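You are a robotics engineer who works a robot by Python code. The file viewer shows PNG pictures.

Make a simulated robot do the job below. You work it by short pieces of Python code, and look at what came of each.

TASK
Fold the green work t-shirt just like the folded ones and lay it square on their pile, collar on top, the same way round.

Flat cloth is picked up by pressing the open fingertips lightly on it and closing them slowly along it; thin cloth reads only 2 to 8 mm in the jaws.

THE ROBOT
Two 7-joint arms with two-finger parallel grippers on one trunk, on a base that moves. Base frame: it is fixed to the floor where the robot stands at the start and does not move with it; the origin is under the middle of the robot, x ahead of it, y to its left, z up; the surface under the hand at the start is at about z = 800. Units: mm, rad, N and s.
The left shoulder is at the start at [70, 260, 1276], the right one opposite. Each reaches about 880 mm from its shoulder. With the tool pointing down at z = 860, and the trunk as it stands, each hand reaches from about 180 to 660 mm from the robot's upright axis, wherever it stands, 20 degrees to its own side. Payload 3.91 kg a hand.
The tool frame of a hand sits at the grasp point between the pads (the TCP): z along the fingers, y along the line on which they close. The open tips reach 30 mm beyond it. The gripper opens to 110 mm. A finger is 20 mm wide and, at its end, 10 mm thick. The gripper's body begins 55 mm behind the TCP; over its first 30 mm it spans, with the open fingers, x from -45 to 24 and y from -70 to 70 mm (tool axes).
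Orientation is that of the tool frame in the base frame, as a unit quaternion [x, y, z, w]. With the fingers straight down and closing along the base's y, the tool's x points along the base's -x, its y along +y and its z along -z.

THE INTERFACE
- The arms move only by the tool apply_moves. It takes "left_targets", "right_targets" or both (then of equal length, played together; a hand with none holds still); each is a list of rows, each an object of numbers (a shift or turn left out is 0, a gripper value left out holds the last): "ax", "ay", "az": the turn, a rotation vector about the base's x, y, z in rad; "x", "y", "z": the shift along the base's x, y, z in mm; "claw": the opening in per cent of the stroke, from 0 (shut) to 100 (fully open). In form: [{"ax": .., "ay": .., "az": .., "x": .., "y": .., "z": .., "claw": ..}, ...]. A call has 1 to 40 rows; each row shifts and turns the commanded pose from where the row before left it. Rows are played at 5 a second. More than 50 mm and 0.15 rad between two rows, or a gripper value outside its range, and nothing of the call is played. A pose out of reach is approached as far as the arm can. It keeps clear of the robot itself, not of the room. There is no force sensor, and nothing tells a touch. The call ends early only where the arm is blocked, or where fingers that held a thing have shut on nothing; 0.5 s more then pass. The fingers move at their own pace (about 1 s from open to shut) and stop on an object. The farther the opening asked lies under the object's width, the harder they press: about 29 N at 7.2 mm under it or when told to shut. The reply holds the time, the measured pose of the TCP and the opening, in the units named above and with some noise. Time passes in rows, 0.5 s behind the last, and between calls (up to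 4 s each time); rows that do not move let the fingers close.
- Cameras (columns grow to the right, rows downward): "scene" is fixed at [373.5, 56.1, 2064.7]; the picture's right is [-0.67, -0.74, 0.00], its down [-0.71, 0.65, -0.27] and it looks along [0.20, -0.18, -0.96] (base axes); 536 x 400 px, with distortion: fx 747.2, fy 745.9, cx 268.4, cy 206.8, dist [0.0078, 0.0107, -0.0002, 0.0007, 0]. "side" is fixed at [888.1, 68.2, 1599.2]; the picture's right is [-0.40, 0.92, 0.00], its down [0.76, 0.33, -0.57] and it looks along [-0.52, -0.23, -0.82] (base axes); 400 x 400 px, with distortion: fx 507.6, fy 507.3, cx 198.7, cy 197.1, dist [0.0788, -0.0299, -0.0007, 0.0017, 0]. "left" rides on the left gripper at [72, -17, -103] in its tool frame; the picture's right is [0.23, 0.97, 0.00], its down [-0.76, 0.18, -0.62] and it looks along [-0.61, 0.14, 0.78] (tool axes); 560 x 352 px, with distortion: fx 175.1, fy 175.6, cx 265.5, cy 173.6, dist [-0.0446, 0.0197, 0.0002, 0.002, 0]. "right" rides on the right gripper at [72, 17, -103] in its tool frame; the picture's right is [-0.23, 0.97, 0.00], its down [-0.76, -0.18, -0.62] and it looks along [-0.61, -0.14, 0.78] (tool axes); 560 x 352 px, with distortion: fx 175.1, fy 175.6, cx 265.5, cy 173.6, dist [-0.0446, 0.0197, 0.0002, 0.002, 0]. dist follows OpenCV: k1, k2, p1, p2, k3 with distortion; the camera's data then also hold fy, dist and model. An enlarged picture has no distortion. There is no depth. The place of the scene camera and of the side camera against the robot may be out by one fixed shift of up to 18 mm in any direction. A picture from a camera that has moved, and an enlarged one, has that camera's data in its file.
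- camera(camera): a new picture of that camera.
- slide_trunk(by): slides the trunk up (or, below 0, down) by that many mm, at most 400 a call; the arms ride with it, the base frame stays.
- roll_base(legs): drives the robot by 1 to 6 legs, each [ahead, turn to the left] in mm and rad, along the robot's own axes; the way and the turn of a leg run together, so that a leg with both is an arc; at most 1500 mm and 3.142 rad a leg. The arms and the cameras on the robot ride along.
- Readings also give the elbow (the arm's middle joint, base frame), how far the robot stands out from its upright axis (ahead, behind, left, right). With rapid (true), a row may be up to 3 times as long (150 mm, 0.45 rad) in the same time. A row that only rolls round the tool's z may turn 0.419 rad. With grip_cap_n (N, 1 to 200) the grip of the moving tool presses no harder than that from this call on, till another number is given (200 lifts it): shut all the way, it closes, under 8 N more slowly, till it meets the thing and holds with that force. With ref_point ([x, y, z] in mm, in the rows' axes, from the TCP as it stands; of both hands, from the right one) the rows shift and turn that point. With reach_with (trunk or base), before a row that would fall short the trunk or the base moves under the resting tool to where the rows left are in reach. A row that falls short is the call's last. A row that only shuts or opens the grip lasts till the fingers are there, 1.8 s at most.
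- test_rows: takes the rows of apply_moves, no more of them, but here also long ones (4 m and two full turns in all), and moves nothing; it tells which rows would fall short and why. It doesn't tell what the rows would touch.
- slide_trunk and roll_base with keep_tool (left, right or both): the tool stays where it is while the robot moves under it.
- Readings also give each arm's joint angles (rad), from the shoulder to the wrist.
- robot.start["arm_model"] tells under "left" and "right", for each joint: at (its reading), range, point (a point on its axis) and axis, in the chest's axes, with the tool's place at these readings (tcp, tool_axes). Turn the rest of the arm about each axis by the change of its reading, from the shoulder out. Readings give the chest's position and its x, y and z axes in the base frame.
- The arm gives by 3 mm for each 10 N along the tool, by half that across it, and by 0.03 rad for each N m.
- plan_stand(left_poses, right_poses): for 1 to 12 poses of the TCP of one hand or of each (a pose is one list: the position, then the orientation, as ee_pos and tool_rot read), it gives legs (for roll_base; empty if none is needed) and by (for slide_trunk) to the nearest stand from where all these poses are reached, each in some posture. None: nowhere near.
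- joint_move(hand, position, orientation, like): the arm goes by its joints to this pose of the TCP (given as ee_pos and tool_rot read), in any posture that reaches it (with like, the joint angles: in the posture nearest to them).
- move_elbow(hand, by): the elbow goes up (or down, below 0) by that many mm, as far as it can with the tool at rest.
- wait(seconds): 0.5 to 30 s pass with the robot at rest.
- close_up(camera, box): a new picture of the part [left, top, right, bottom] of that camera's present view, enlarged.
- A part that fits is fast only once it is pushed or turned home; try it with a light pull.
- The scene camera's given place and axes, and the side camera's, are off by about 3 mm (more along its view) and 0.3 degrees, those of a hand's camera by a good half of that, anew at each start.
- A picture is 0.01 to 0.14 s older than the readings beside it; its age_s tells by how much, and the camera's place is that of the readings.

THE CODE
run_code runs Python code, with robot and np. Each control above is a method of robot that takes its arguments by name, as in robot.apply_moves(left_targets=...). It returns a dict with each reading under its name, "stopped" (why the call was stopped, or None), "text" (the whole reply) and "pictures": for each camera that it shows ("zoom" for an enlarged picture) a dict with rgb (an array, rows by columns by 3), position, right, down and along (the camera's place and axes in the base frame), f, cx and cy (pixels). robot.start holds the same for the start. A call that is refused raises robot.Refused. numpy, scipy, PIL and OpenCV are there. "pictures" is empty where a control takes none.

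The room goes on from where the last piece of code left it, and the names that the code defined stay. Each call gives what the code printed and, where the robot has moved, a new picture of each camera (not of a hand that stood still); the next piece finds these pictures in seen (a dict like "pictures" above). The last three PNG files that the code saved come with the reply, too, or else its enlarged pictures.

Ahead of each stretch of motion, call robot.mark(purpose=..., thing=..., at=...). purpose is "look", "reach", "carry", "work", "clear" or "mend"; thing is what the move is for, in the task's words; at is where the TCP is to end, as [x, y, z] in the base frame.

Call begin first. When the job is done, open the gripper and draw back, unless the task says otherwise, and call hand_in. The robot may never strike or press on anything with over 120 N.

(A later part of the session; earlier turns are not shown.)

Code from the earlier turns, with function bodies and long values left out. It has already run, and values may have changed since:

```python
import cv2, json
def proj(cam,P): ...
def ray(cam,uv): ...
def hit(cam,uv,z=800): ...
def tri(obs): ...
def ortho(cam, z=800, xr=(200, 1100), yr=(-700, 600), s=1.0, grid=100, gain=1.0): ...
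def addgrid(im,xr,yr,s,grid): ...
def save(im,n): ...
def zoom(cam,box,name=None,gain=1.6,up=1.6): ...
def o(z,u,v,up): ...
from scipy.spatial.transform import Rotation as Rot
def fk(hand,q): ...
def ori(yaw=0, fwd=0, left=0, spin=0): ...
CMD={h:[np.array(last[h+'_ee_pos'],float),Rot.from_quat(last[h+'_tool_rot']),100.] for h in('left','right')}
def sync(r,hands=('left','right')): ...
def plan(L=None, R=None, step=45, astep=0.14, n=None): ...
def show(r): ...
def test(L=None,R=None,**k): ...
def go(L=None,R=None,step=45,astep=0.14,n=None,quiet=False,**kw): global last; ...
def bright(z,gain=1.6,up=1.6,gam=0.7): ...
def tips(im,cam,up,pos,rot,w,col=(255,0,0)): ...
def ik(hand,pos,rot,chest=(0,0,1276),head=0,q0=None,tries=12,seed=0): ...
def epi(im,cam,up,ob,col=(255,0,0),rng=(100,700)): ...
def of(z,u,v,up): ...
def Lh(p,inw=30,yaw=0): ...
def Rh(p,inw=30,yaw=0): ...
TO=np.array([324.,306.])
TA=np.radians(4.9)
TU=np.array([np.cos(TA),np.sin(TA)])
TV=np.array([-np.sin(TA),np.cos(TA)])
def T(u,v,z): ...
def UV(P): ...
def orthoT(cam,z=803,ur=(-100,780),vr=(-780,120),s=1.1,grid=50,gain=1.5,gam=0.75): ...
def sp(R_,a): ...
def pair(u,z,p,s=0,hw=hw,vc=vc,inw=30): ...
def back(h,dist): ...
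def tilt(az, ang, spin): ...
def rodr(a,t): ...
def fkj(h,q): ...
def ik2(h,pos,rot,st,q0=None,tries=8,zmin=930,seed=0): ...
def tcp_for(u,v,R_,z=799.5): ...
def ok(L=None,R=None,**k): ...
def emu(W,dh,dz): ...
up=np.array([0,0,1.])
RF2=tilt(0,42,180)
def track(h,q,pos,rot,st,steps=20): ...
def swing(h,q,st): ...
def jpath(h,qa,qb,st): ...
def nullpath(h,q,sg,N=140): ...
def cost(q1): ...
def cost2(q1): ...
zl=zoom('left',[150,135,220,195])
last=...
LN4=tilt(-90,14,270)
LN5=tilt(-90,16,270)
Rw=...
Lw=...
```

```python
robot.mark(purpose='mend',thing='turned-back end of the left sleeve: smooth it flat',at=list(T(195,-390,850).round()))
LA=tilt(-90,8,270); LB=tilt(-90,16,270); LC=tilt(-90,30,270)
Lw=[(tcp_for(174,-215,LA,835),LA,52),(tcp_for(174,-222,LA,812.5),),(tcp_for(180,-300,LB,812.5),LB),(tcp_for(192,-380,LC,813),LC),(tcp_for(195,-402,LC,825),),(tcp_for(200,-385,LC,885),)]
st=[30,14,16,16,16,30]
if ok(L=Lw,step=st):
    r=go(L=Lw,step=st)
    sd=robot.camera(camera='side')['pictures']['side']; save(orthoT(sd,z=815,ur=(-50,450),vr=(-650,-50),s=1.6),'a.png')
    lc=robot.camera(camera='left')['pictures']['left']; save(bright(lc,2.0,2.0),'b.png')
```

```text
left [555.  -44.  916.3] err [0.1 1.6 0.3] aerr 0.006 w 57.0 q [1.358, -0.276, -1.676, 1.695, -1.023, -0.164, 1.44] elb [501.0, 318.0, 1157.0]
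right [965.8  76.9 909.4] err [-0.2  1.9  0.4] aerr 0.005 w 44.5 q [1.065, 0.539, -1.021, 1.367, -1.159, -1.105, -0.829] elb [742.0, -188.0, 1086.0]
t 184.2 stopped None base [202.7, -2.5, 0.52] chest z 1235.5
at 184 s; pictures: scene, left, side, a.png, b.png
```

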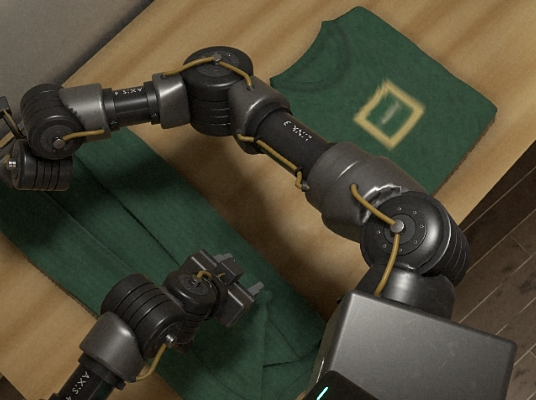

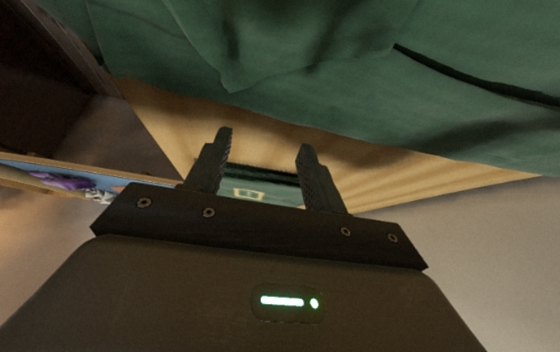

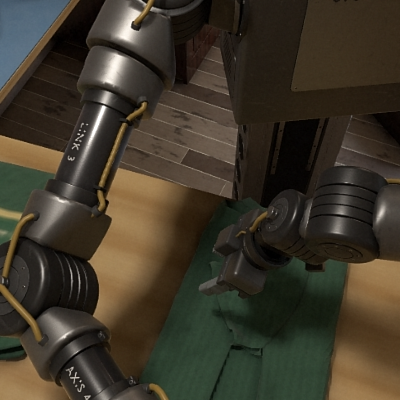

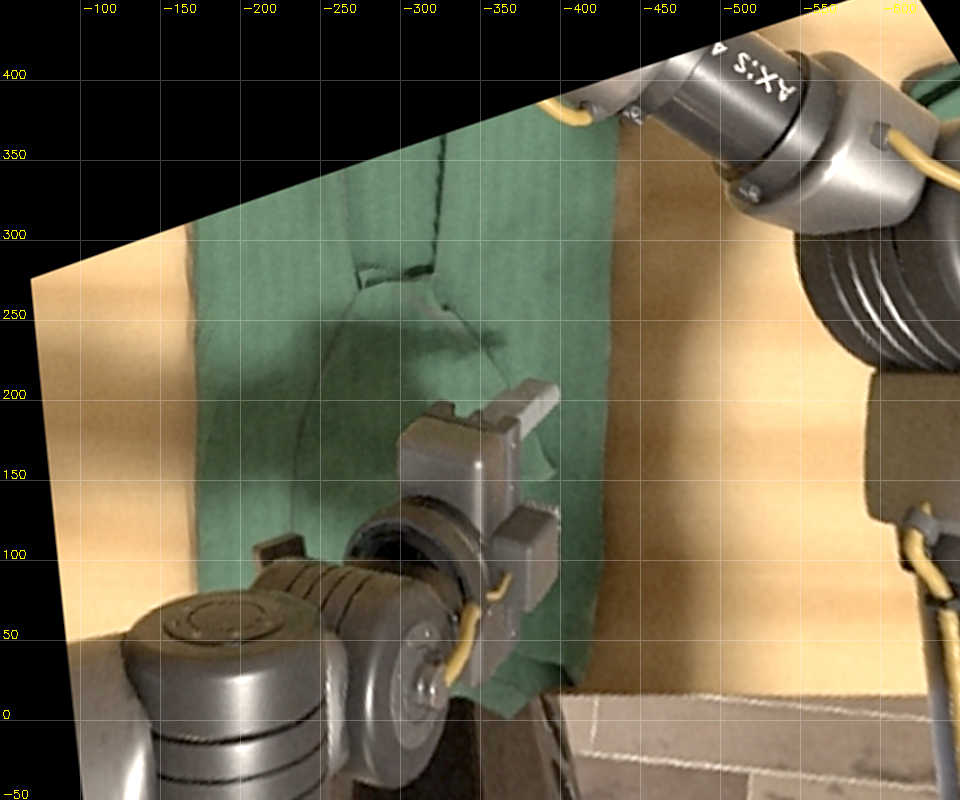

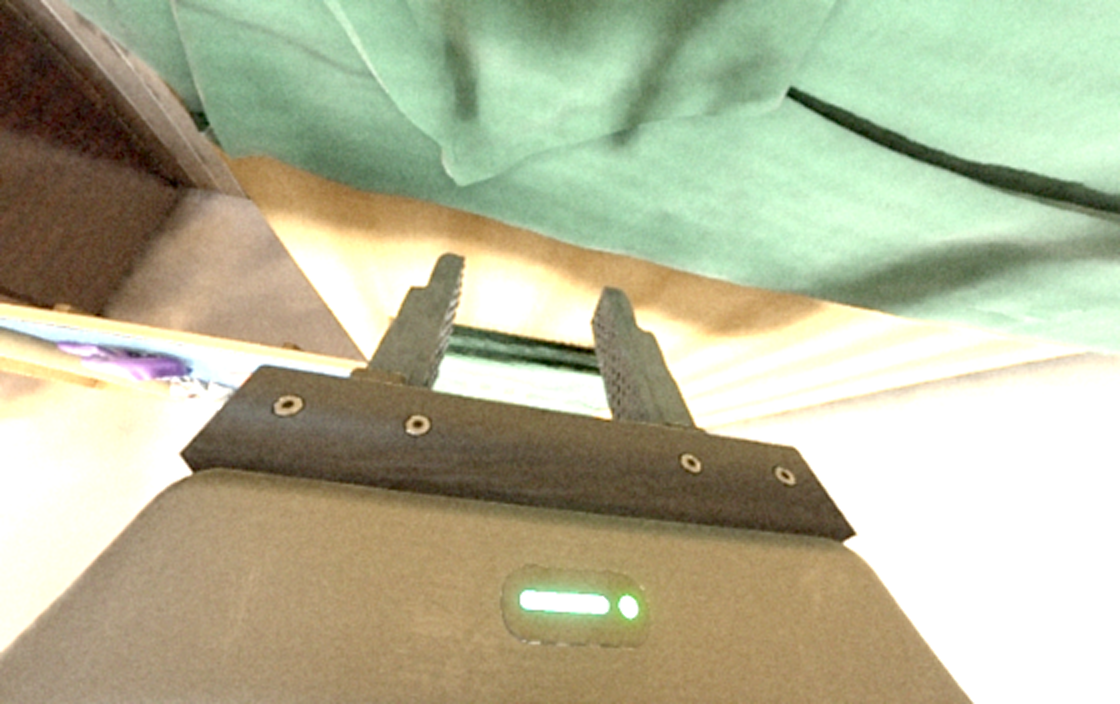

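```python
def hitv(ob,v):
    o_,d_=ray(*ob); t=(v-(o_[:2]-TO)@TV)/(d_[:2]@TV); P=o_+t*d_; return np.r_[UV(P),P[2].round()]
print('top hem',hitv(o(zl,562,288,2.0),-628),'top shoulder',hitv(o(zl,640,267,2.0),-626),'top collar',hitv(o(zl,825,133,2.0),-683))
print('low hem',hitv(o(zl,530,180,2.0),-622),'low shoulder',hitv(o(zl,593,160,2.0),-622),'low collar',hitv(o(zl,775,60,2.0),-683))
def side(h,fw,inw,spin):
    # lean inward by inw, then forward by fw; spin 0: closing across the strip, camera toward the robot
    sg=-1 if h=='left' else 1
    return Rot.from_euler('z',TA)*Rot.from_euler('y',-fw,degrees=True)*Rot.from_euler('x',sg*inw,degrees=True)*ori(spin=spin)
print(side('left',0,20,0).apply([0,0,1]),side('right',40,0,0).apply([0,0,1]))
hd_now=np.degrees(last['robot x, y, heading'][2]); dh=4.9-hd_now
for h in CMD: CMD[h][2]=last[h+'_grip_width']/1.1
HL=side('left',40,5,360); HR=side('right',40,5,0)
Lp=emu([(T(585,-180,900),HL,45)],dh,-80)[0]
Lw=[((640,150,985),tilt(-30,30,310),45),((720,350,990),tilt(10,35,350),45),Lp]
Rw=[(T(605,-340,925),side('right',40,5,120),45),(T(595,-390,925),side('right',40,5,60),45),(T(590,-422,905),HR,45)]
print(Lp[0].round(),len(plan(Lw,Rw)[0]['left']),ok(L=Lw,R=Rw))
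for cz in (1155,1190):
    st=(203,-2,4.9,cz); print(cz,[(round(float(b[0]),2),b[1].round(2).tolist(),b[2].round().tolist()) for b in (ik2('left',tcp_for(648,-178,HL),HL,st),ik2('right',tcp_for(648,-424,HR),HR,st))])
```

```text
top hem [ 366.6 -628.   822. ] top shoulder [ 377.6 -626.   833. ] top collar [ 419.6 -683.   823. ]
low hem [ 380.3 -622.   808. ] low shoulder [ 389.5 -622.   816. ] low collar [ 427.1 -683.   804. ]
[ 0.02921431 -0.34077016 -0.93969262] [ 0.64043841  0.05490494 -0.76604444]
[780. 463. 980.] 24 True
1155 [(0.61, [1.18, 0.21, -1.14, 0.95, -0.79, -0.72, 1.71], [598.0, 344.0, 1025.0]), (0.63, [1.19, 0.23, -1.15, 0.96, -0.79, -0.7, 1.72], [651.0, -283.0, 1026.0])]
1190 [(0.59, [1.14, 0.19, -1.16, 0.89, -0.68, -0.68, 1.64], [592.0, 337.0, 1043.0]), (0.61, [1.14, 0.21, -1.17, 0.9, -0.69, -0.68, 1.64], [644.0, -277.0, 1043.0])]
at 184 s; pictures: scene, side
```

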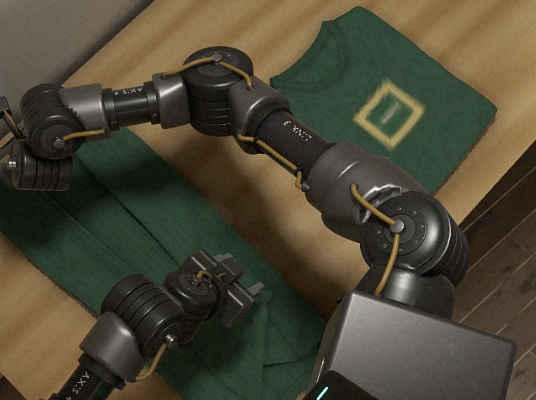

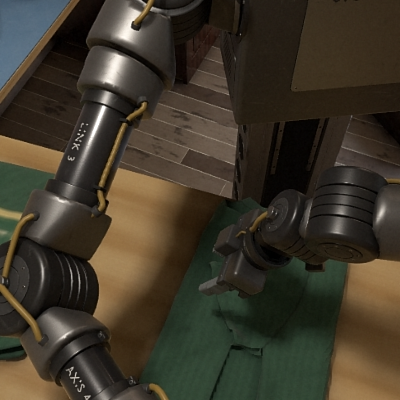

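```python
zb=zoom('right',[170,90,430,215]); save(orthoT(zb,z=806,ur=(580,710),vr=(-470,-130),s=3.4,grid=20),'a.png'); save(bright(zb,1.7,2.4),'b.png')
zs=zoom('scene',[0,60,150,250]); save(orthoT(zs,z=806,ur=(440,710),vr=(-470,-130),s=3,grid=20),'c.png')
```

```text
at 184 s; pictures: a.png, b.png, c.png
```

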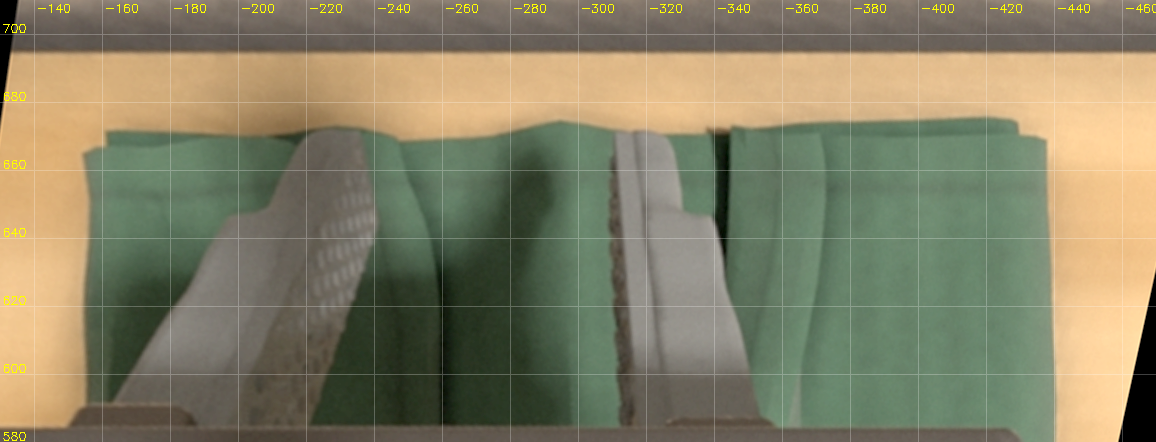

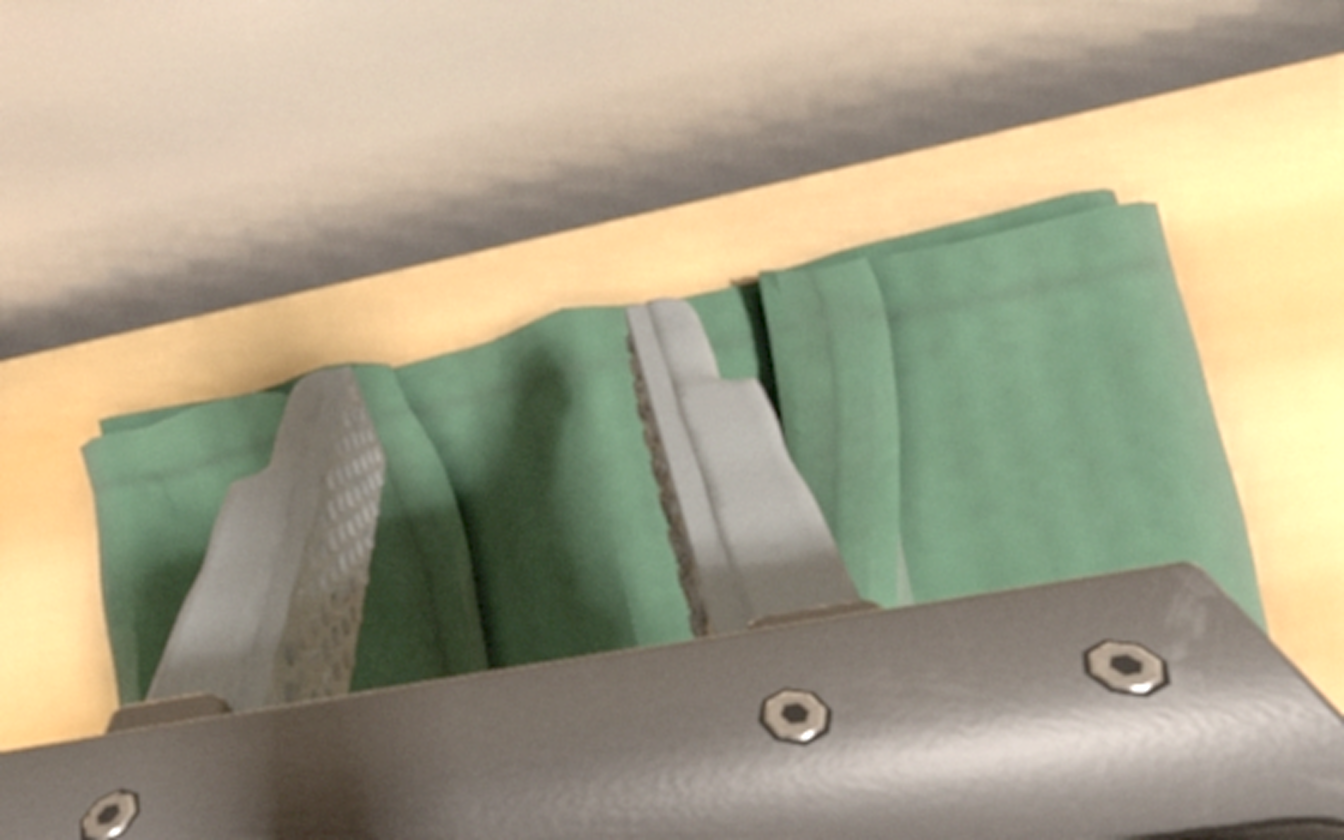

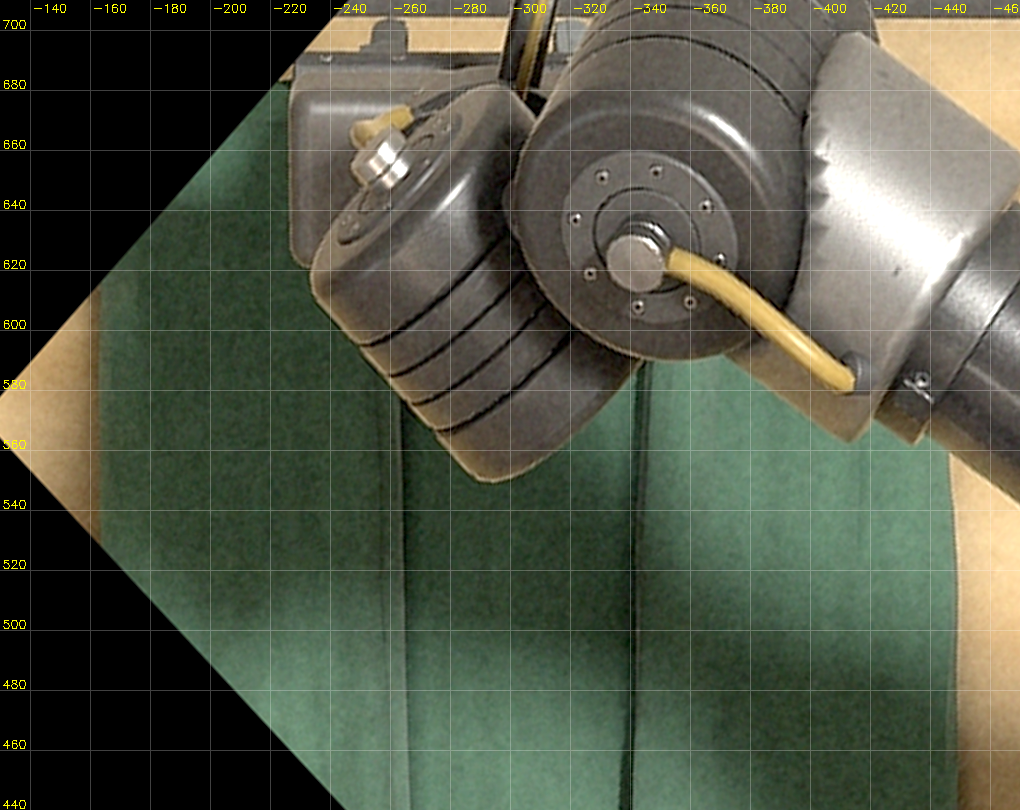

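```python
robot.mark(purpose='reach',thing='hem corners of the green t-shirt',at=list(T(628,-173,830).round()))
Lp=emu([(T(590,-174,905),HL,45)],dh,-50)[0]
Lw=[((640,150,985),tilt(-30,30,310),45),((720,350,975),tilt(10,35,350),45),Lp]
if ok(L=Lw,R=Rw):
    r=go(L=Lw,R=Rw)
    r=robot.roll_base(legs=[[0,float(np.radians(dh))]],keep_tool='right'); last=r; sync(r); show(r)
    if not r['stopped']:
        r=robot.slide_trunk(by=-50,keep_tool='right'); last=r; sync(r); show(r)
    print(UV(r['left_ee_pos']),UV(r['right_ee_pos']))
```

```text
left [781.2 471.9 954.3] err [-0.1  1.3 -0.7] aerr 0.004 w 50.9 q [1.443, 0.307, -1.585, 1.257, -0.927, -0.574, 2.292] elb [410.0, 517.0, 1188.0]
right [947.4 -61.9 905.3] err [-0.5  2.2  0.3] aerr 0.002 w 50.4 q [0.564, 0.665, -0.223, 1.679, -1.302, -1.126, 1.936] elb [669.0, -295.0, 997.0]
t 189.5 stopped None base [202.7, -2.5, 0.52] chest z 1235.7
left [926.1 183.9 955. ] err [0. 0. 0.] aerr 0.000 w 50.9 q [1.449, 0.309, -1.592, 1.26, -0.925, -0.567, 2.29] elb [609.0, 382.0, 1190.0]
right [946.5 -62.7 905.2] err [0. 0. 0.] aerr 0.000 w 50.4 q [0.92, 0.209, -0.707, 1.211, -0.808, -1.051, 1.435] elb [611.0, -286.0, 1028.0]
t 193.9 stopped None base [200.8, -0.3, 0.083] chest z 1235.6
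left [926.7 183.8 906. ] err [0. 0. 0.] aerr 0.000 w 50.9 q [1.449, 0.309, -1.588, 1.257, -0.925, -0.565, 2.285] elb [609.0, 382.0, 1140.0]
right [946.8 -62.5 906. ] err [0. 0. 0.] aerr 0.000 w 50.4 q [0.962, 0.169, -0.564, 1.243, -1.014, -1.15, 1.511] elb [621.0, -273.0, 992.0]
t 195.4 stopped None base [200.8, -0.3, 0.083] chest z 1186.1
[ 590.1 -173.2] [ 589.  -420.4]
at 195 s; pictures: scene, right, left, side
```

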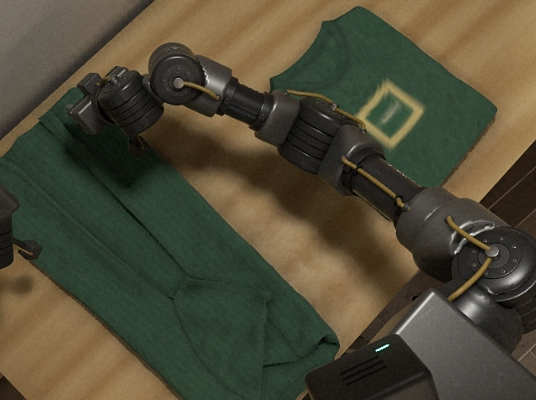

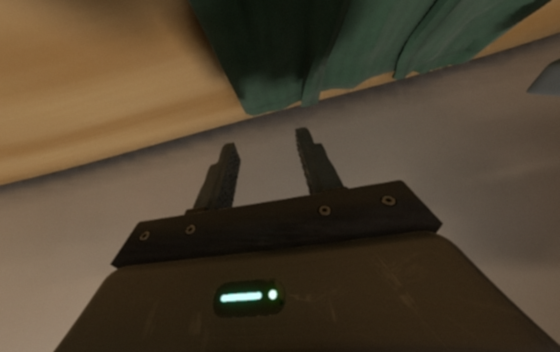

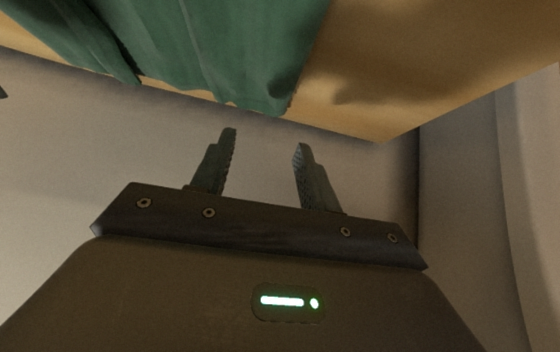

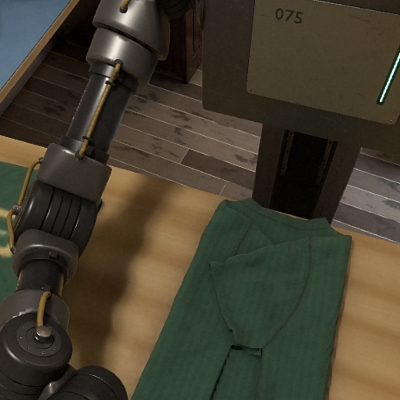

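```python
r=robot.move_elbow(hand='right',by=140); last=r; sync(r); show(r)
for h in CMD: CMD[h][2]=last[h+'_grip_width']/1.1
gL=tcp_for(648,-175,HL,803); gR=tcp_for(650,-420,HR,803)
za=zoom('left',[200,50,360,170]); im=bright(za,1.8,1.4); tips(im,za,1.4,gL,HL,50)
zb=zoom('right',[180,50,340,170]); im2=bright(zb,2.0,1.4); tips(im2,zb,1.4,gR,HR,50); save(np.hstack([im,im2]),'a.png')
sc=robot.camera(camera='scene')['pictures']['scene']; save(orthoT(sc,z=812),'b.png')
zd=zoom('side',[140,180,370,400]); save(orthoT(zd,z=812,ur=(-30,400),vr=(-480,-120),s=2.2,grid=20),'c.png')
```

```text
left [925.7 184.1 905.2] err [0. 0. 0.] aerr 0.000 w 50.9 q [1.447, 0.311, -1.588, 1.26, -0.927, -0.567, 2.288] elb [609.0, 382.0, 1139.0]
right [946.1 -62.7 905.1] err [0. 0. 0.] aerr 0.000 w 50.4 q [1.417, 0.321, -1.527, 1.264, -0.951, -0.604, 2.264] elb [666.0, -312.0, 1130.0]
t 197.1 stopped None base [200.8, -0.3, 0.083] chest z 1185.4
at 197 s; pictures: scene, side, a.png, b.png, c.png
```

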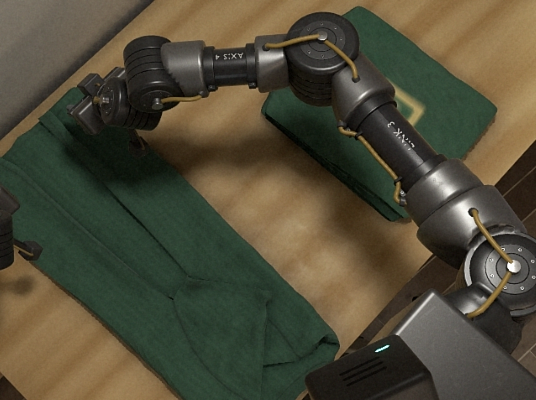

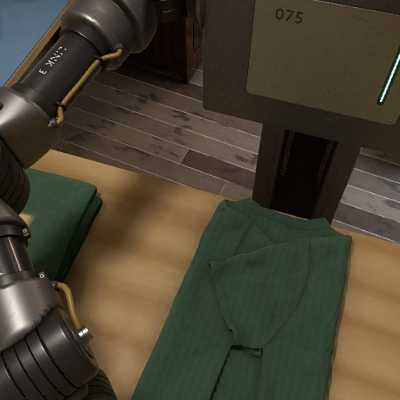

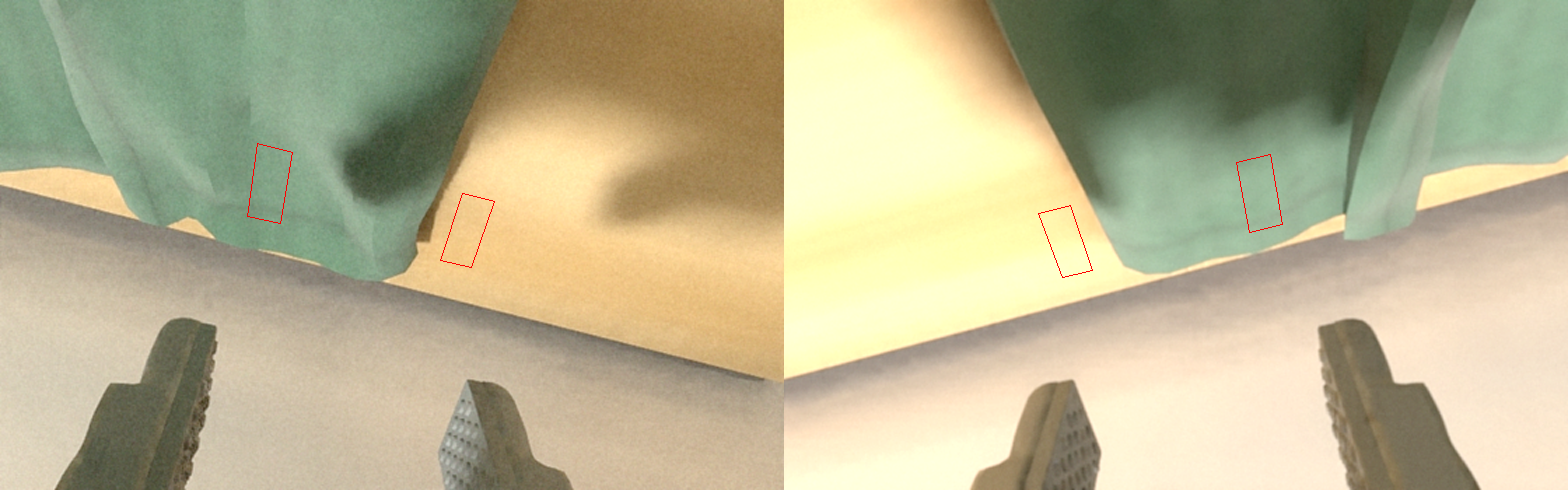

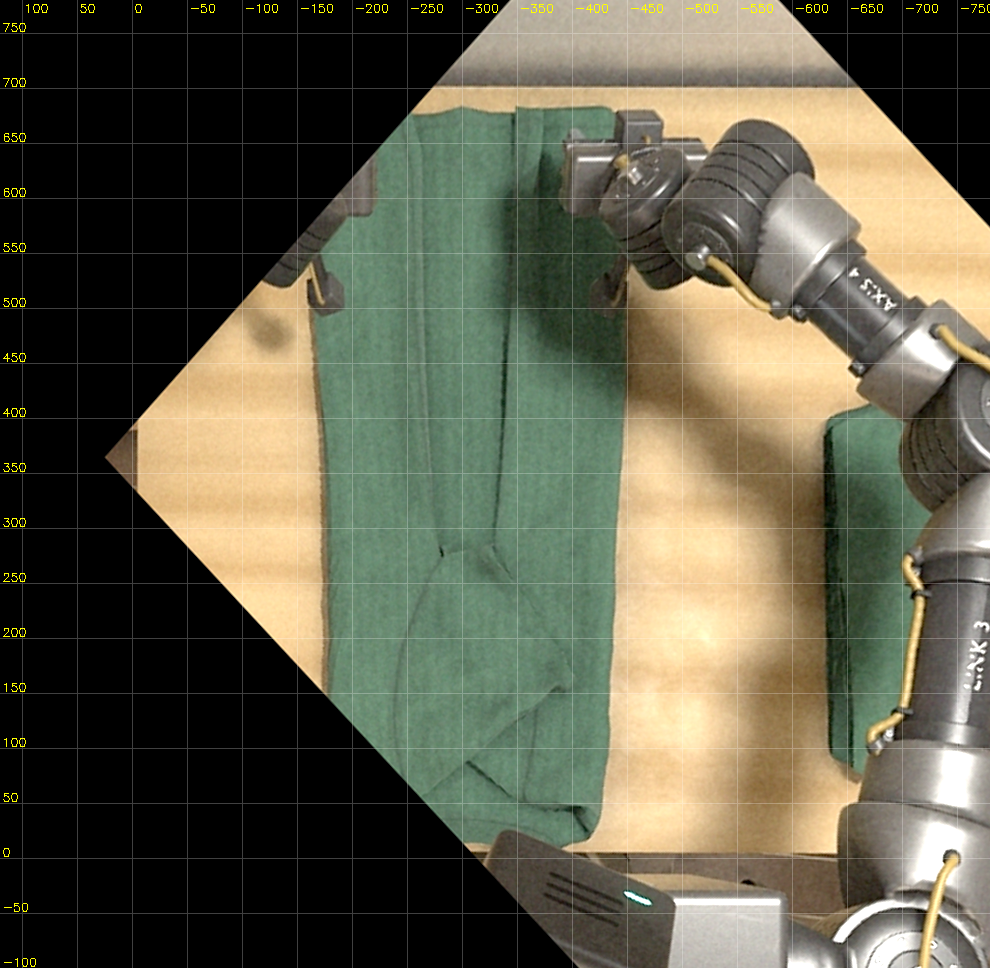

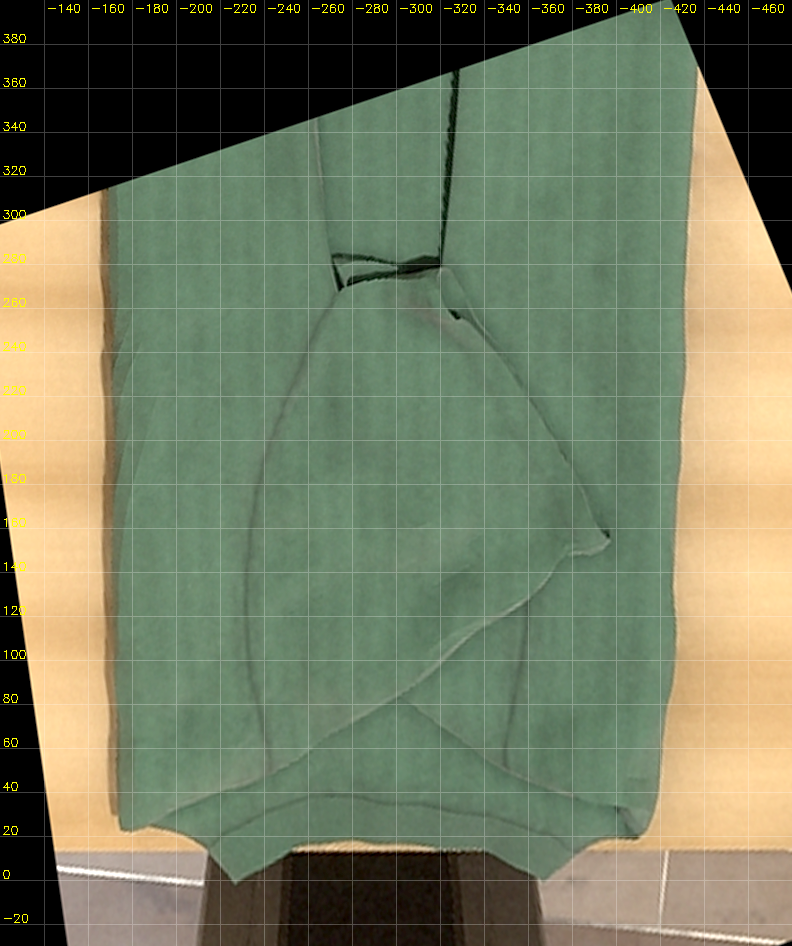

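```python
gL=tcp_for(648,-174,HL,802.5); gR=tcp_for(650,-420,HR,802.5)
Lw=[(gL+up*30-10*np.r_[TU,0],HL,46),(gL+up*14,),(gL,)]; Rw=[(gR+up*30-10*np.r_[TU,0],HR,46),(gR+up*14,),(gR,)]
if ok(L=Lw,R=Rw):
    r=go(L=Lw,R=Rw,step=[35,16,7])
    r=go(L=[(tcp_for(648,-174-20,HL,803.5),None,0),(None,None,0)],R=[(tcp_for(650,-420+20,HR,803.5),None,0),(None,None,0)],n=[7,2])
    za=zoom('left',[190,70,360,200]); zb=zoom('right',[180,70,350,200]); save(np.hstack([bright(za,1.9,1.4),bright(zb,2.1,1.4)]),'a.png')
```

```text
left [965.3 189.  832.7] err [0.2 0.  0.9] aerr 0.004 w 51.1 q [1.335, 0.199, -1.639, 0.918, -0.695, -0.456, 2.063] elb [612.0, 340.0, 1095.0]
right [988.7 -61.7 831.9] err [ 0.1 -0.5  0.1] aerr 0.004 w 50.5 q [1.314, 0.208, -1.581, 0.904, -0.698, -0.464, 2.004] elb [662.0, -270.0, 1089.0]
t 199.3 stopped None base [200.9, -0.3, 0.083] chest z 1185.5
left [966.1 169.5 833.7] err [-0.7  0.5  0.9] aerr 0.007 w 4.0 q [1.344, 0.154, -1.663, 0.892, -0.695, -0.457, 2.096] elb [615.0, 324.0, 1098.0]
right [987.3 -42.6 833.2] err [ 0.4 -1.3  0.4] aerr 0.004 w 6.7 q [1.325, 0.161, -1.606, 0.867, -0.703, -0.457, 2.032] elb [663.0, -252.0, 1092.0]
t 201.2 stopped None base [200.8, -0.3, 0.083] chest z 1185.3
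at 201 s; pictures: scene, right, left, side, a.png
```

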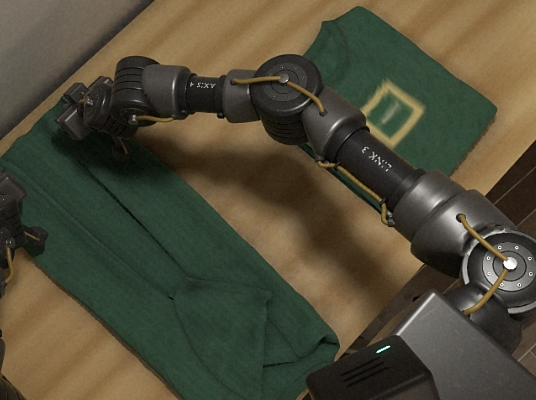

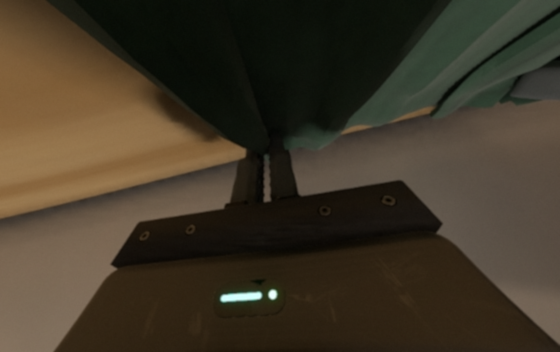

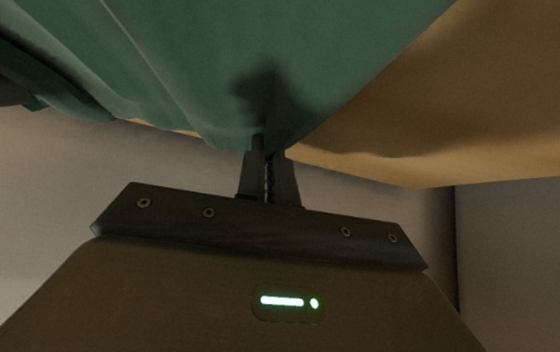

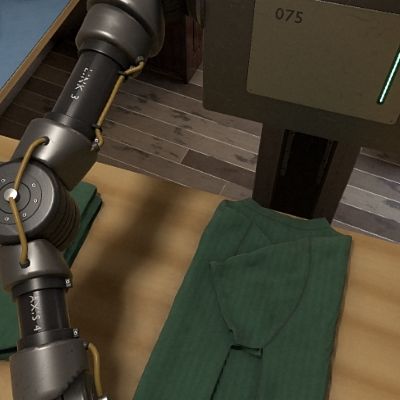

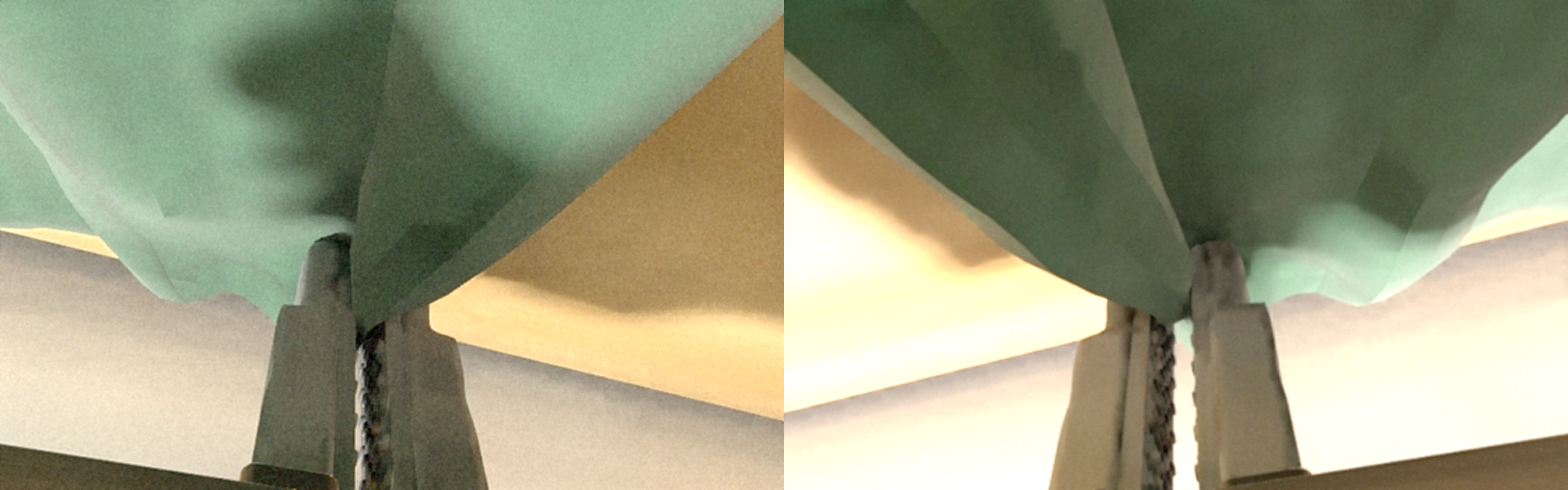

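```python
def tip(u,v,z,R_): return T(u,v,z)-30*R_.apply([0,0,1])
def two(u,z,fw,inw,ph,vc_=-298,hw_=103,claw=None):
    a=side('left',fw,inw,360-ph); b=side('right',fw,inw,ph)
    return (tip(u,vc_+hw_,z,a),a,claw),(tip(u,vc_-hw_,z,b),b,claw)
def LR(Ws): return dict(L=[w[0] for w in Ws],R=[w[1] for w in Ws])
def shift(Ws,dx,dz=0):
    d=np.array([dx*np.cos(TA),dx*np.sin(TA),-dz]); return [tuple((w[0]+d,)+tuple(w[1:]) for w in pr) for pr in Ws]
H1=[two(645,825,40,8,5),two(630,860,40,18,22),two(580,920,35,30,50),two(510,985,28,40,75),two(450,1020,22,42,88)]
H2=[two(175,945,12,40,118),two(110,882,5,32,152),two(72,845,0,26,178)]
print(len(plan(**LR(H1+shift(H2,200)))[0]['left']),ok(**LR(H1+shift(H2,200))))
for pr in H2[-1:]+[two(55,812,0,12,180)]:
    for cz in (1185,1280): print(cz,[(round(float(b[0]),2),b[1].round(2).tolist(),b[2].round().tolist()) for b in (ik2('left',*pr[0][:2],(1,-17,4.8,cz)),ik2('right',*pr[1][:2],(1,-17,4.8,cz)))])
```

```text
25 True
1185 [(0.37, [1.49, 0.63, -1.75, 2.14, -0.95, -0.13, -0.1], [353.0, 473.0, 1153.0]), (0.37, [1.49, 0.65, -1.75, 2.14, -0.95, -0.13, -0.12], [427.0, -447.0, 1153.0])]
1280 [(0.55, [1.21, 0.62, -1.7, 1.97, -0.92, -0.25, -0.36], [336.0, 467.0, 1161.0]), (0.55, [1.21, 0.63, -1.69, 1.97, -0.92, -0.25, -0.37], [409.0, -443.0, 1162.0])]
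1185 [(0.38, [1.59, 0.4, -1.95, 2.13, -1.03, -0.2, 0.09], [398.0, 398.0, 1182.0]), (0.38, [1.59, 0.42, -1.95, 2.13, -1.03, -0.2, 0.07], [460.0, -366.0, 1182.0])]
1280 [(0.45, [1.31, 0.41, -1.9, 1.93, -1.02, -0.35, -0.14], [382.0, 400.0, 1179.0]), (0.45, [1.31, 0.43, -1.9, 1.94, -1.02, -0.35, -0.16], [444.0, -371.0, 1179.0])]
at 201 s; pictures: scene, side
```

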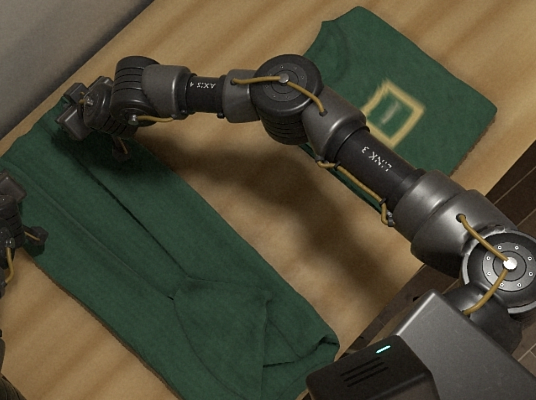

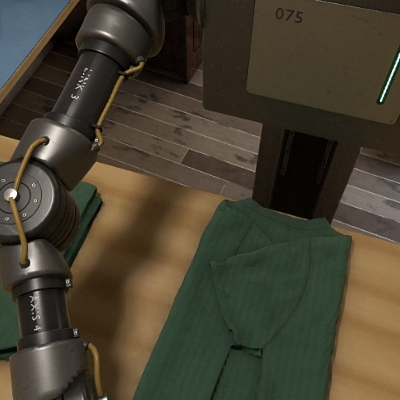

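```python
import inspect, time
sc=robot.camera(camera='scene')['pictures']['scene']
sd=robot.camera(camera='side')['pictures']['side']
lf=robot.camera(camera='left')['pictures']['left']
rt=robot.camera(camera='right')['pictures']['right']
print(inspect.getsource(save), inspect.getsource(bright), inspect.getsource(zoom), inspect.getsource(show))
save(orthoT(sc,z=806,ur=(-100,780),vr=(-1000,60),s=1.0),'a.png')
save(np.hstack([cv2.resize(sc['rgb'],None,fx=1.5,fy=1.5),cv2.resize(sd['rgb'],None,fx=1.5,fy=1.5)]),'b.png')
save(np.vstack([cv2.resize(lf['rgb'],None,fx=1.6,fy=1.6),cv2.resize(rt['rgb'],None,fx=1.6,fy=1.6)]),'c.png')
print(ok(**LR(H1)))
```

```text
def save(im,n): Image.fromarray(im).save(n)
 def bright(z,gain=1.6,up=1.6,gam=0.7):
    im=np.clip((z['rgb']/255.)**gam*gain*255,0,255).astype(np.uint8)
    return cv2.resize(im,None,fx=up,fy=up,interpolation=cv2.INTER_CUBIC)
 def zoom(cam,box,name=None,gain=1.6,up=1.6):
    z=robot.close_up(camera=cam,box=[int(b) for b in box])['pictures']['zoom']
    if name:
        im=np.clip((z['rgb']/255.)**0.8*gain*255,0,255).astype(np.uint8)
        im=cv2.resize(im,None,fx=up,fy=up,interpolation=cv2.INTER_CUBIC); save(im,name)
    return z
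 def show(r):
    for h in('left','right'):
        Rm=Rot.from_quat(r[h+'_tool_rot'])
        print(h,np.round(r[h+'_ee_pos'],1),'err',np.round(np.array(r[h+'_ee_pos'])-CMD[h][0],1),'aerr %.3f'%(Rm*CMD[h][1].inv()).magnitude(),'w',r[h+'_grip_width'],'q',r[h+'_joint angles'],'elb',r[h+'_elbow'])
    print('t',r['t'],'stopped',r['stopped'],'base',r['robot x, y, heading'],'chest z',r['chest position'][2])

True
at 201 s; pictures: scene, side, a.png, b.png, c.png
```

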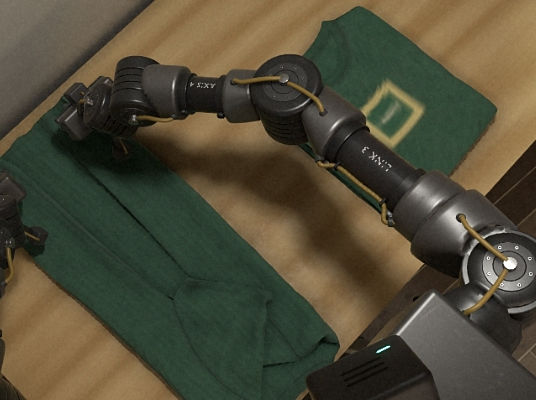

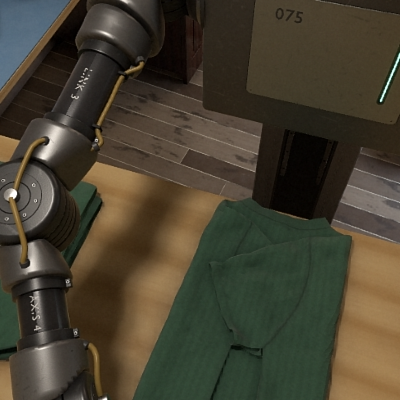

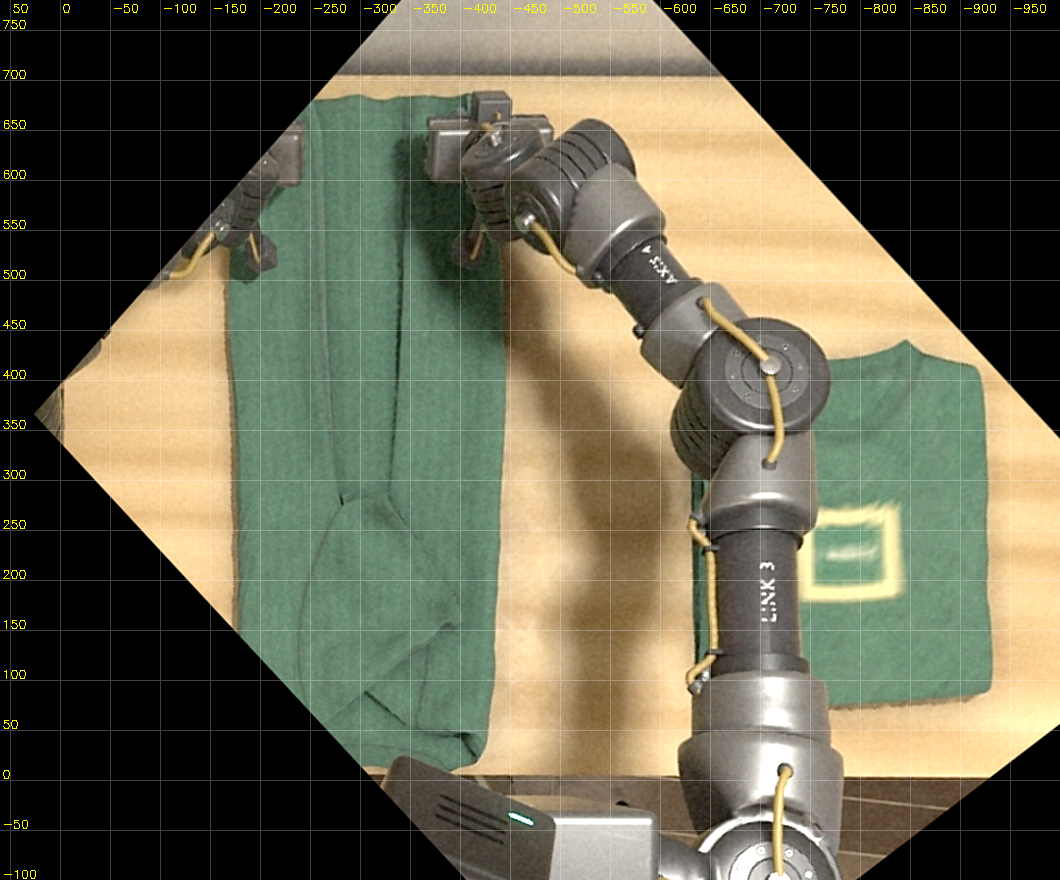

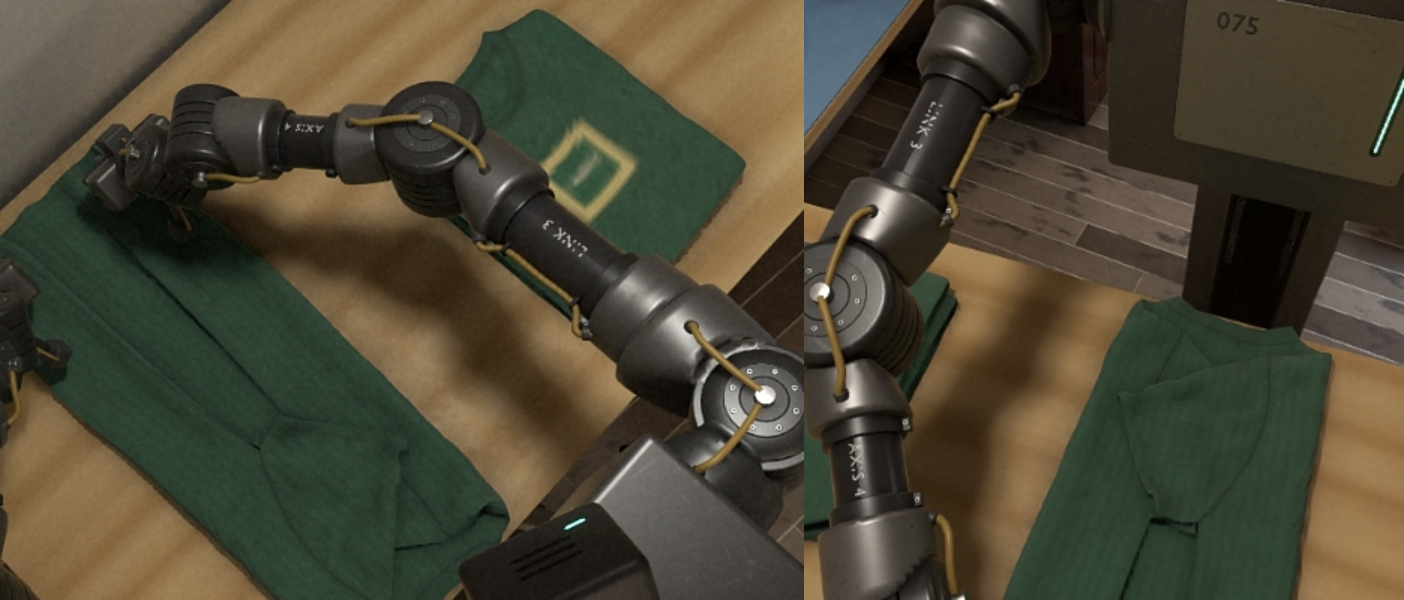

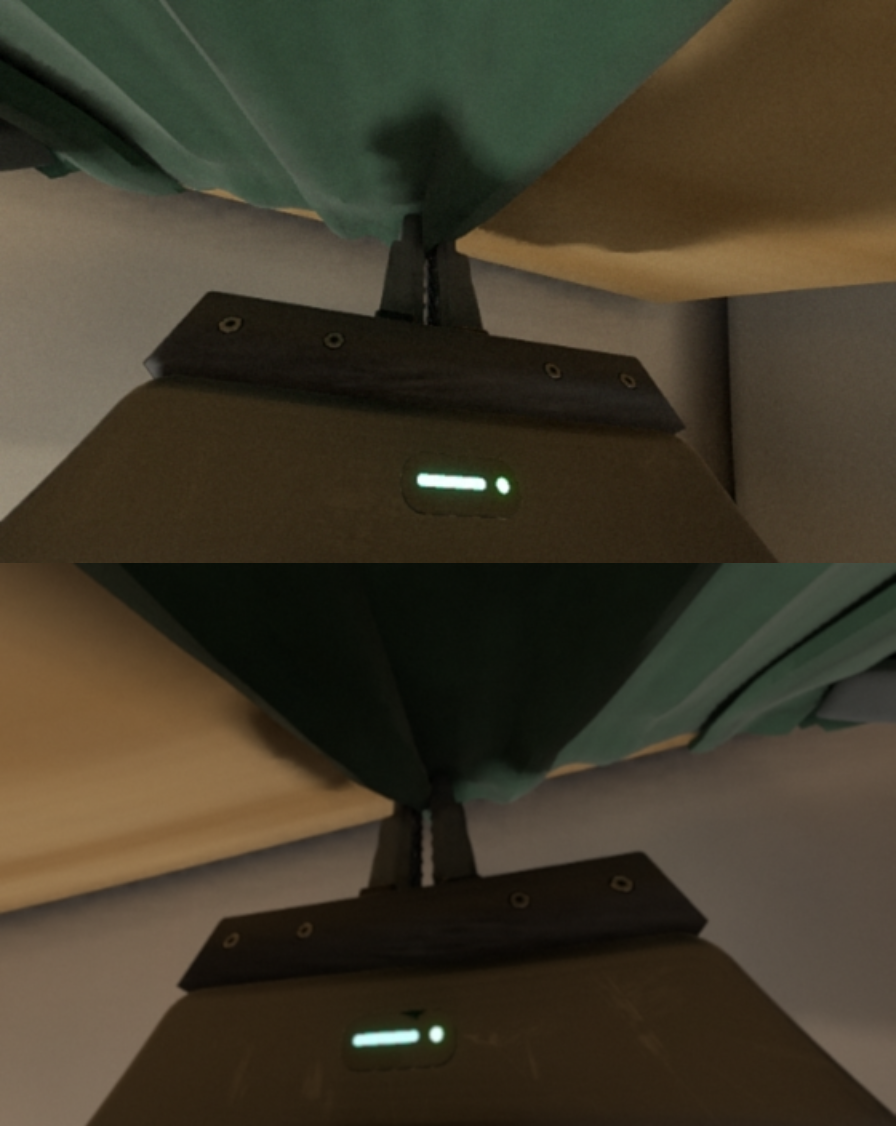

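```python
robot.mark(purpose='work',thing='green work t-shirt (fold the hem up to the shoulders)',at=[float(x) for x in H2[-1][0][0]])
r=go(**LR(H1))
```

```text
left [ 778.3  169.3 1041.2] err [-0.7 -0.1  0.5] aerr 0.006 w 4.0 q [1.805, 0.716, -1.812, 1.84, -0.618, 0.145, 1.122] elb [529.0, 515.0, 1249.0]
right [ 800.6  -77.1 1040.7] err [ 0.6 -1.3  0. ] aerr 0.005 w 3.6 q [1.765, 0.735, -1.744, 1.829, -0.677, 0.152, 1.091] elb [610.0, -458.0, 1238.0]
t 204.3 stopped None base [200.8, -0.3, 0.083] chest z 1185.7
at 204 s; pictures: scene, right, left, side
```

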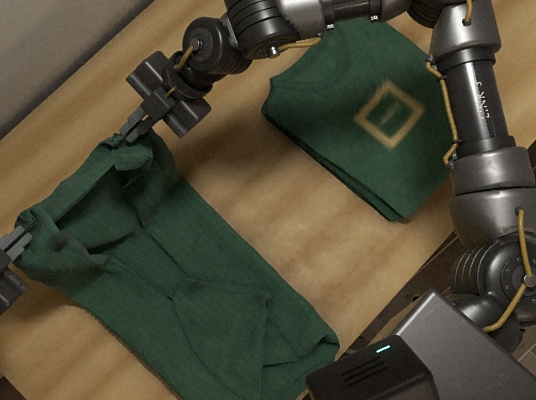

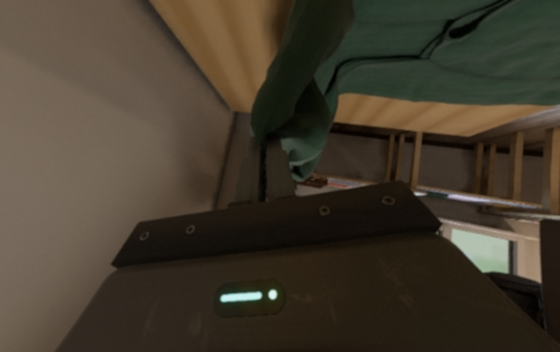

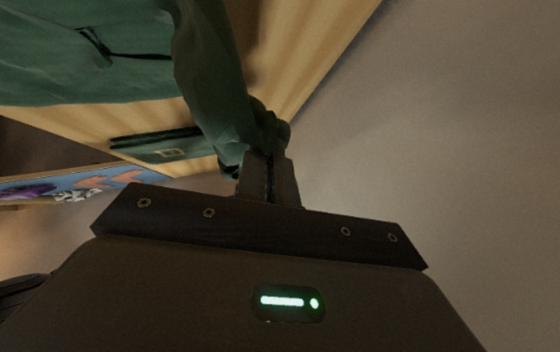

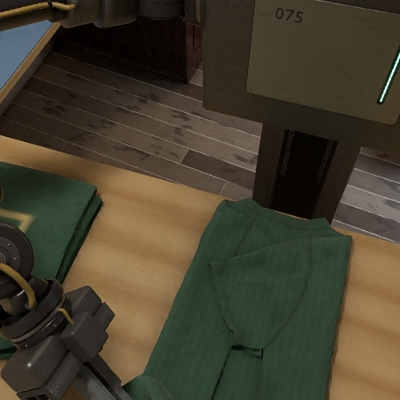

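```python
z1=zoom('scene',(0,100,220,330)); z2=zoom('left',(100,0,380,200)); z3=zoom('right',(180,0,460,200))
save(bright(z1,1.8,1.8),'a.png'); save(bright(z2,1.8,1.8),'b.png'); save(bright(z3,1.8,1.8),'c.png')
```

```text
at 205 s; pictures: a.png, b.png, c.png
```

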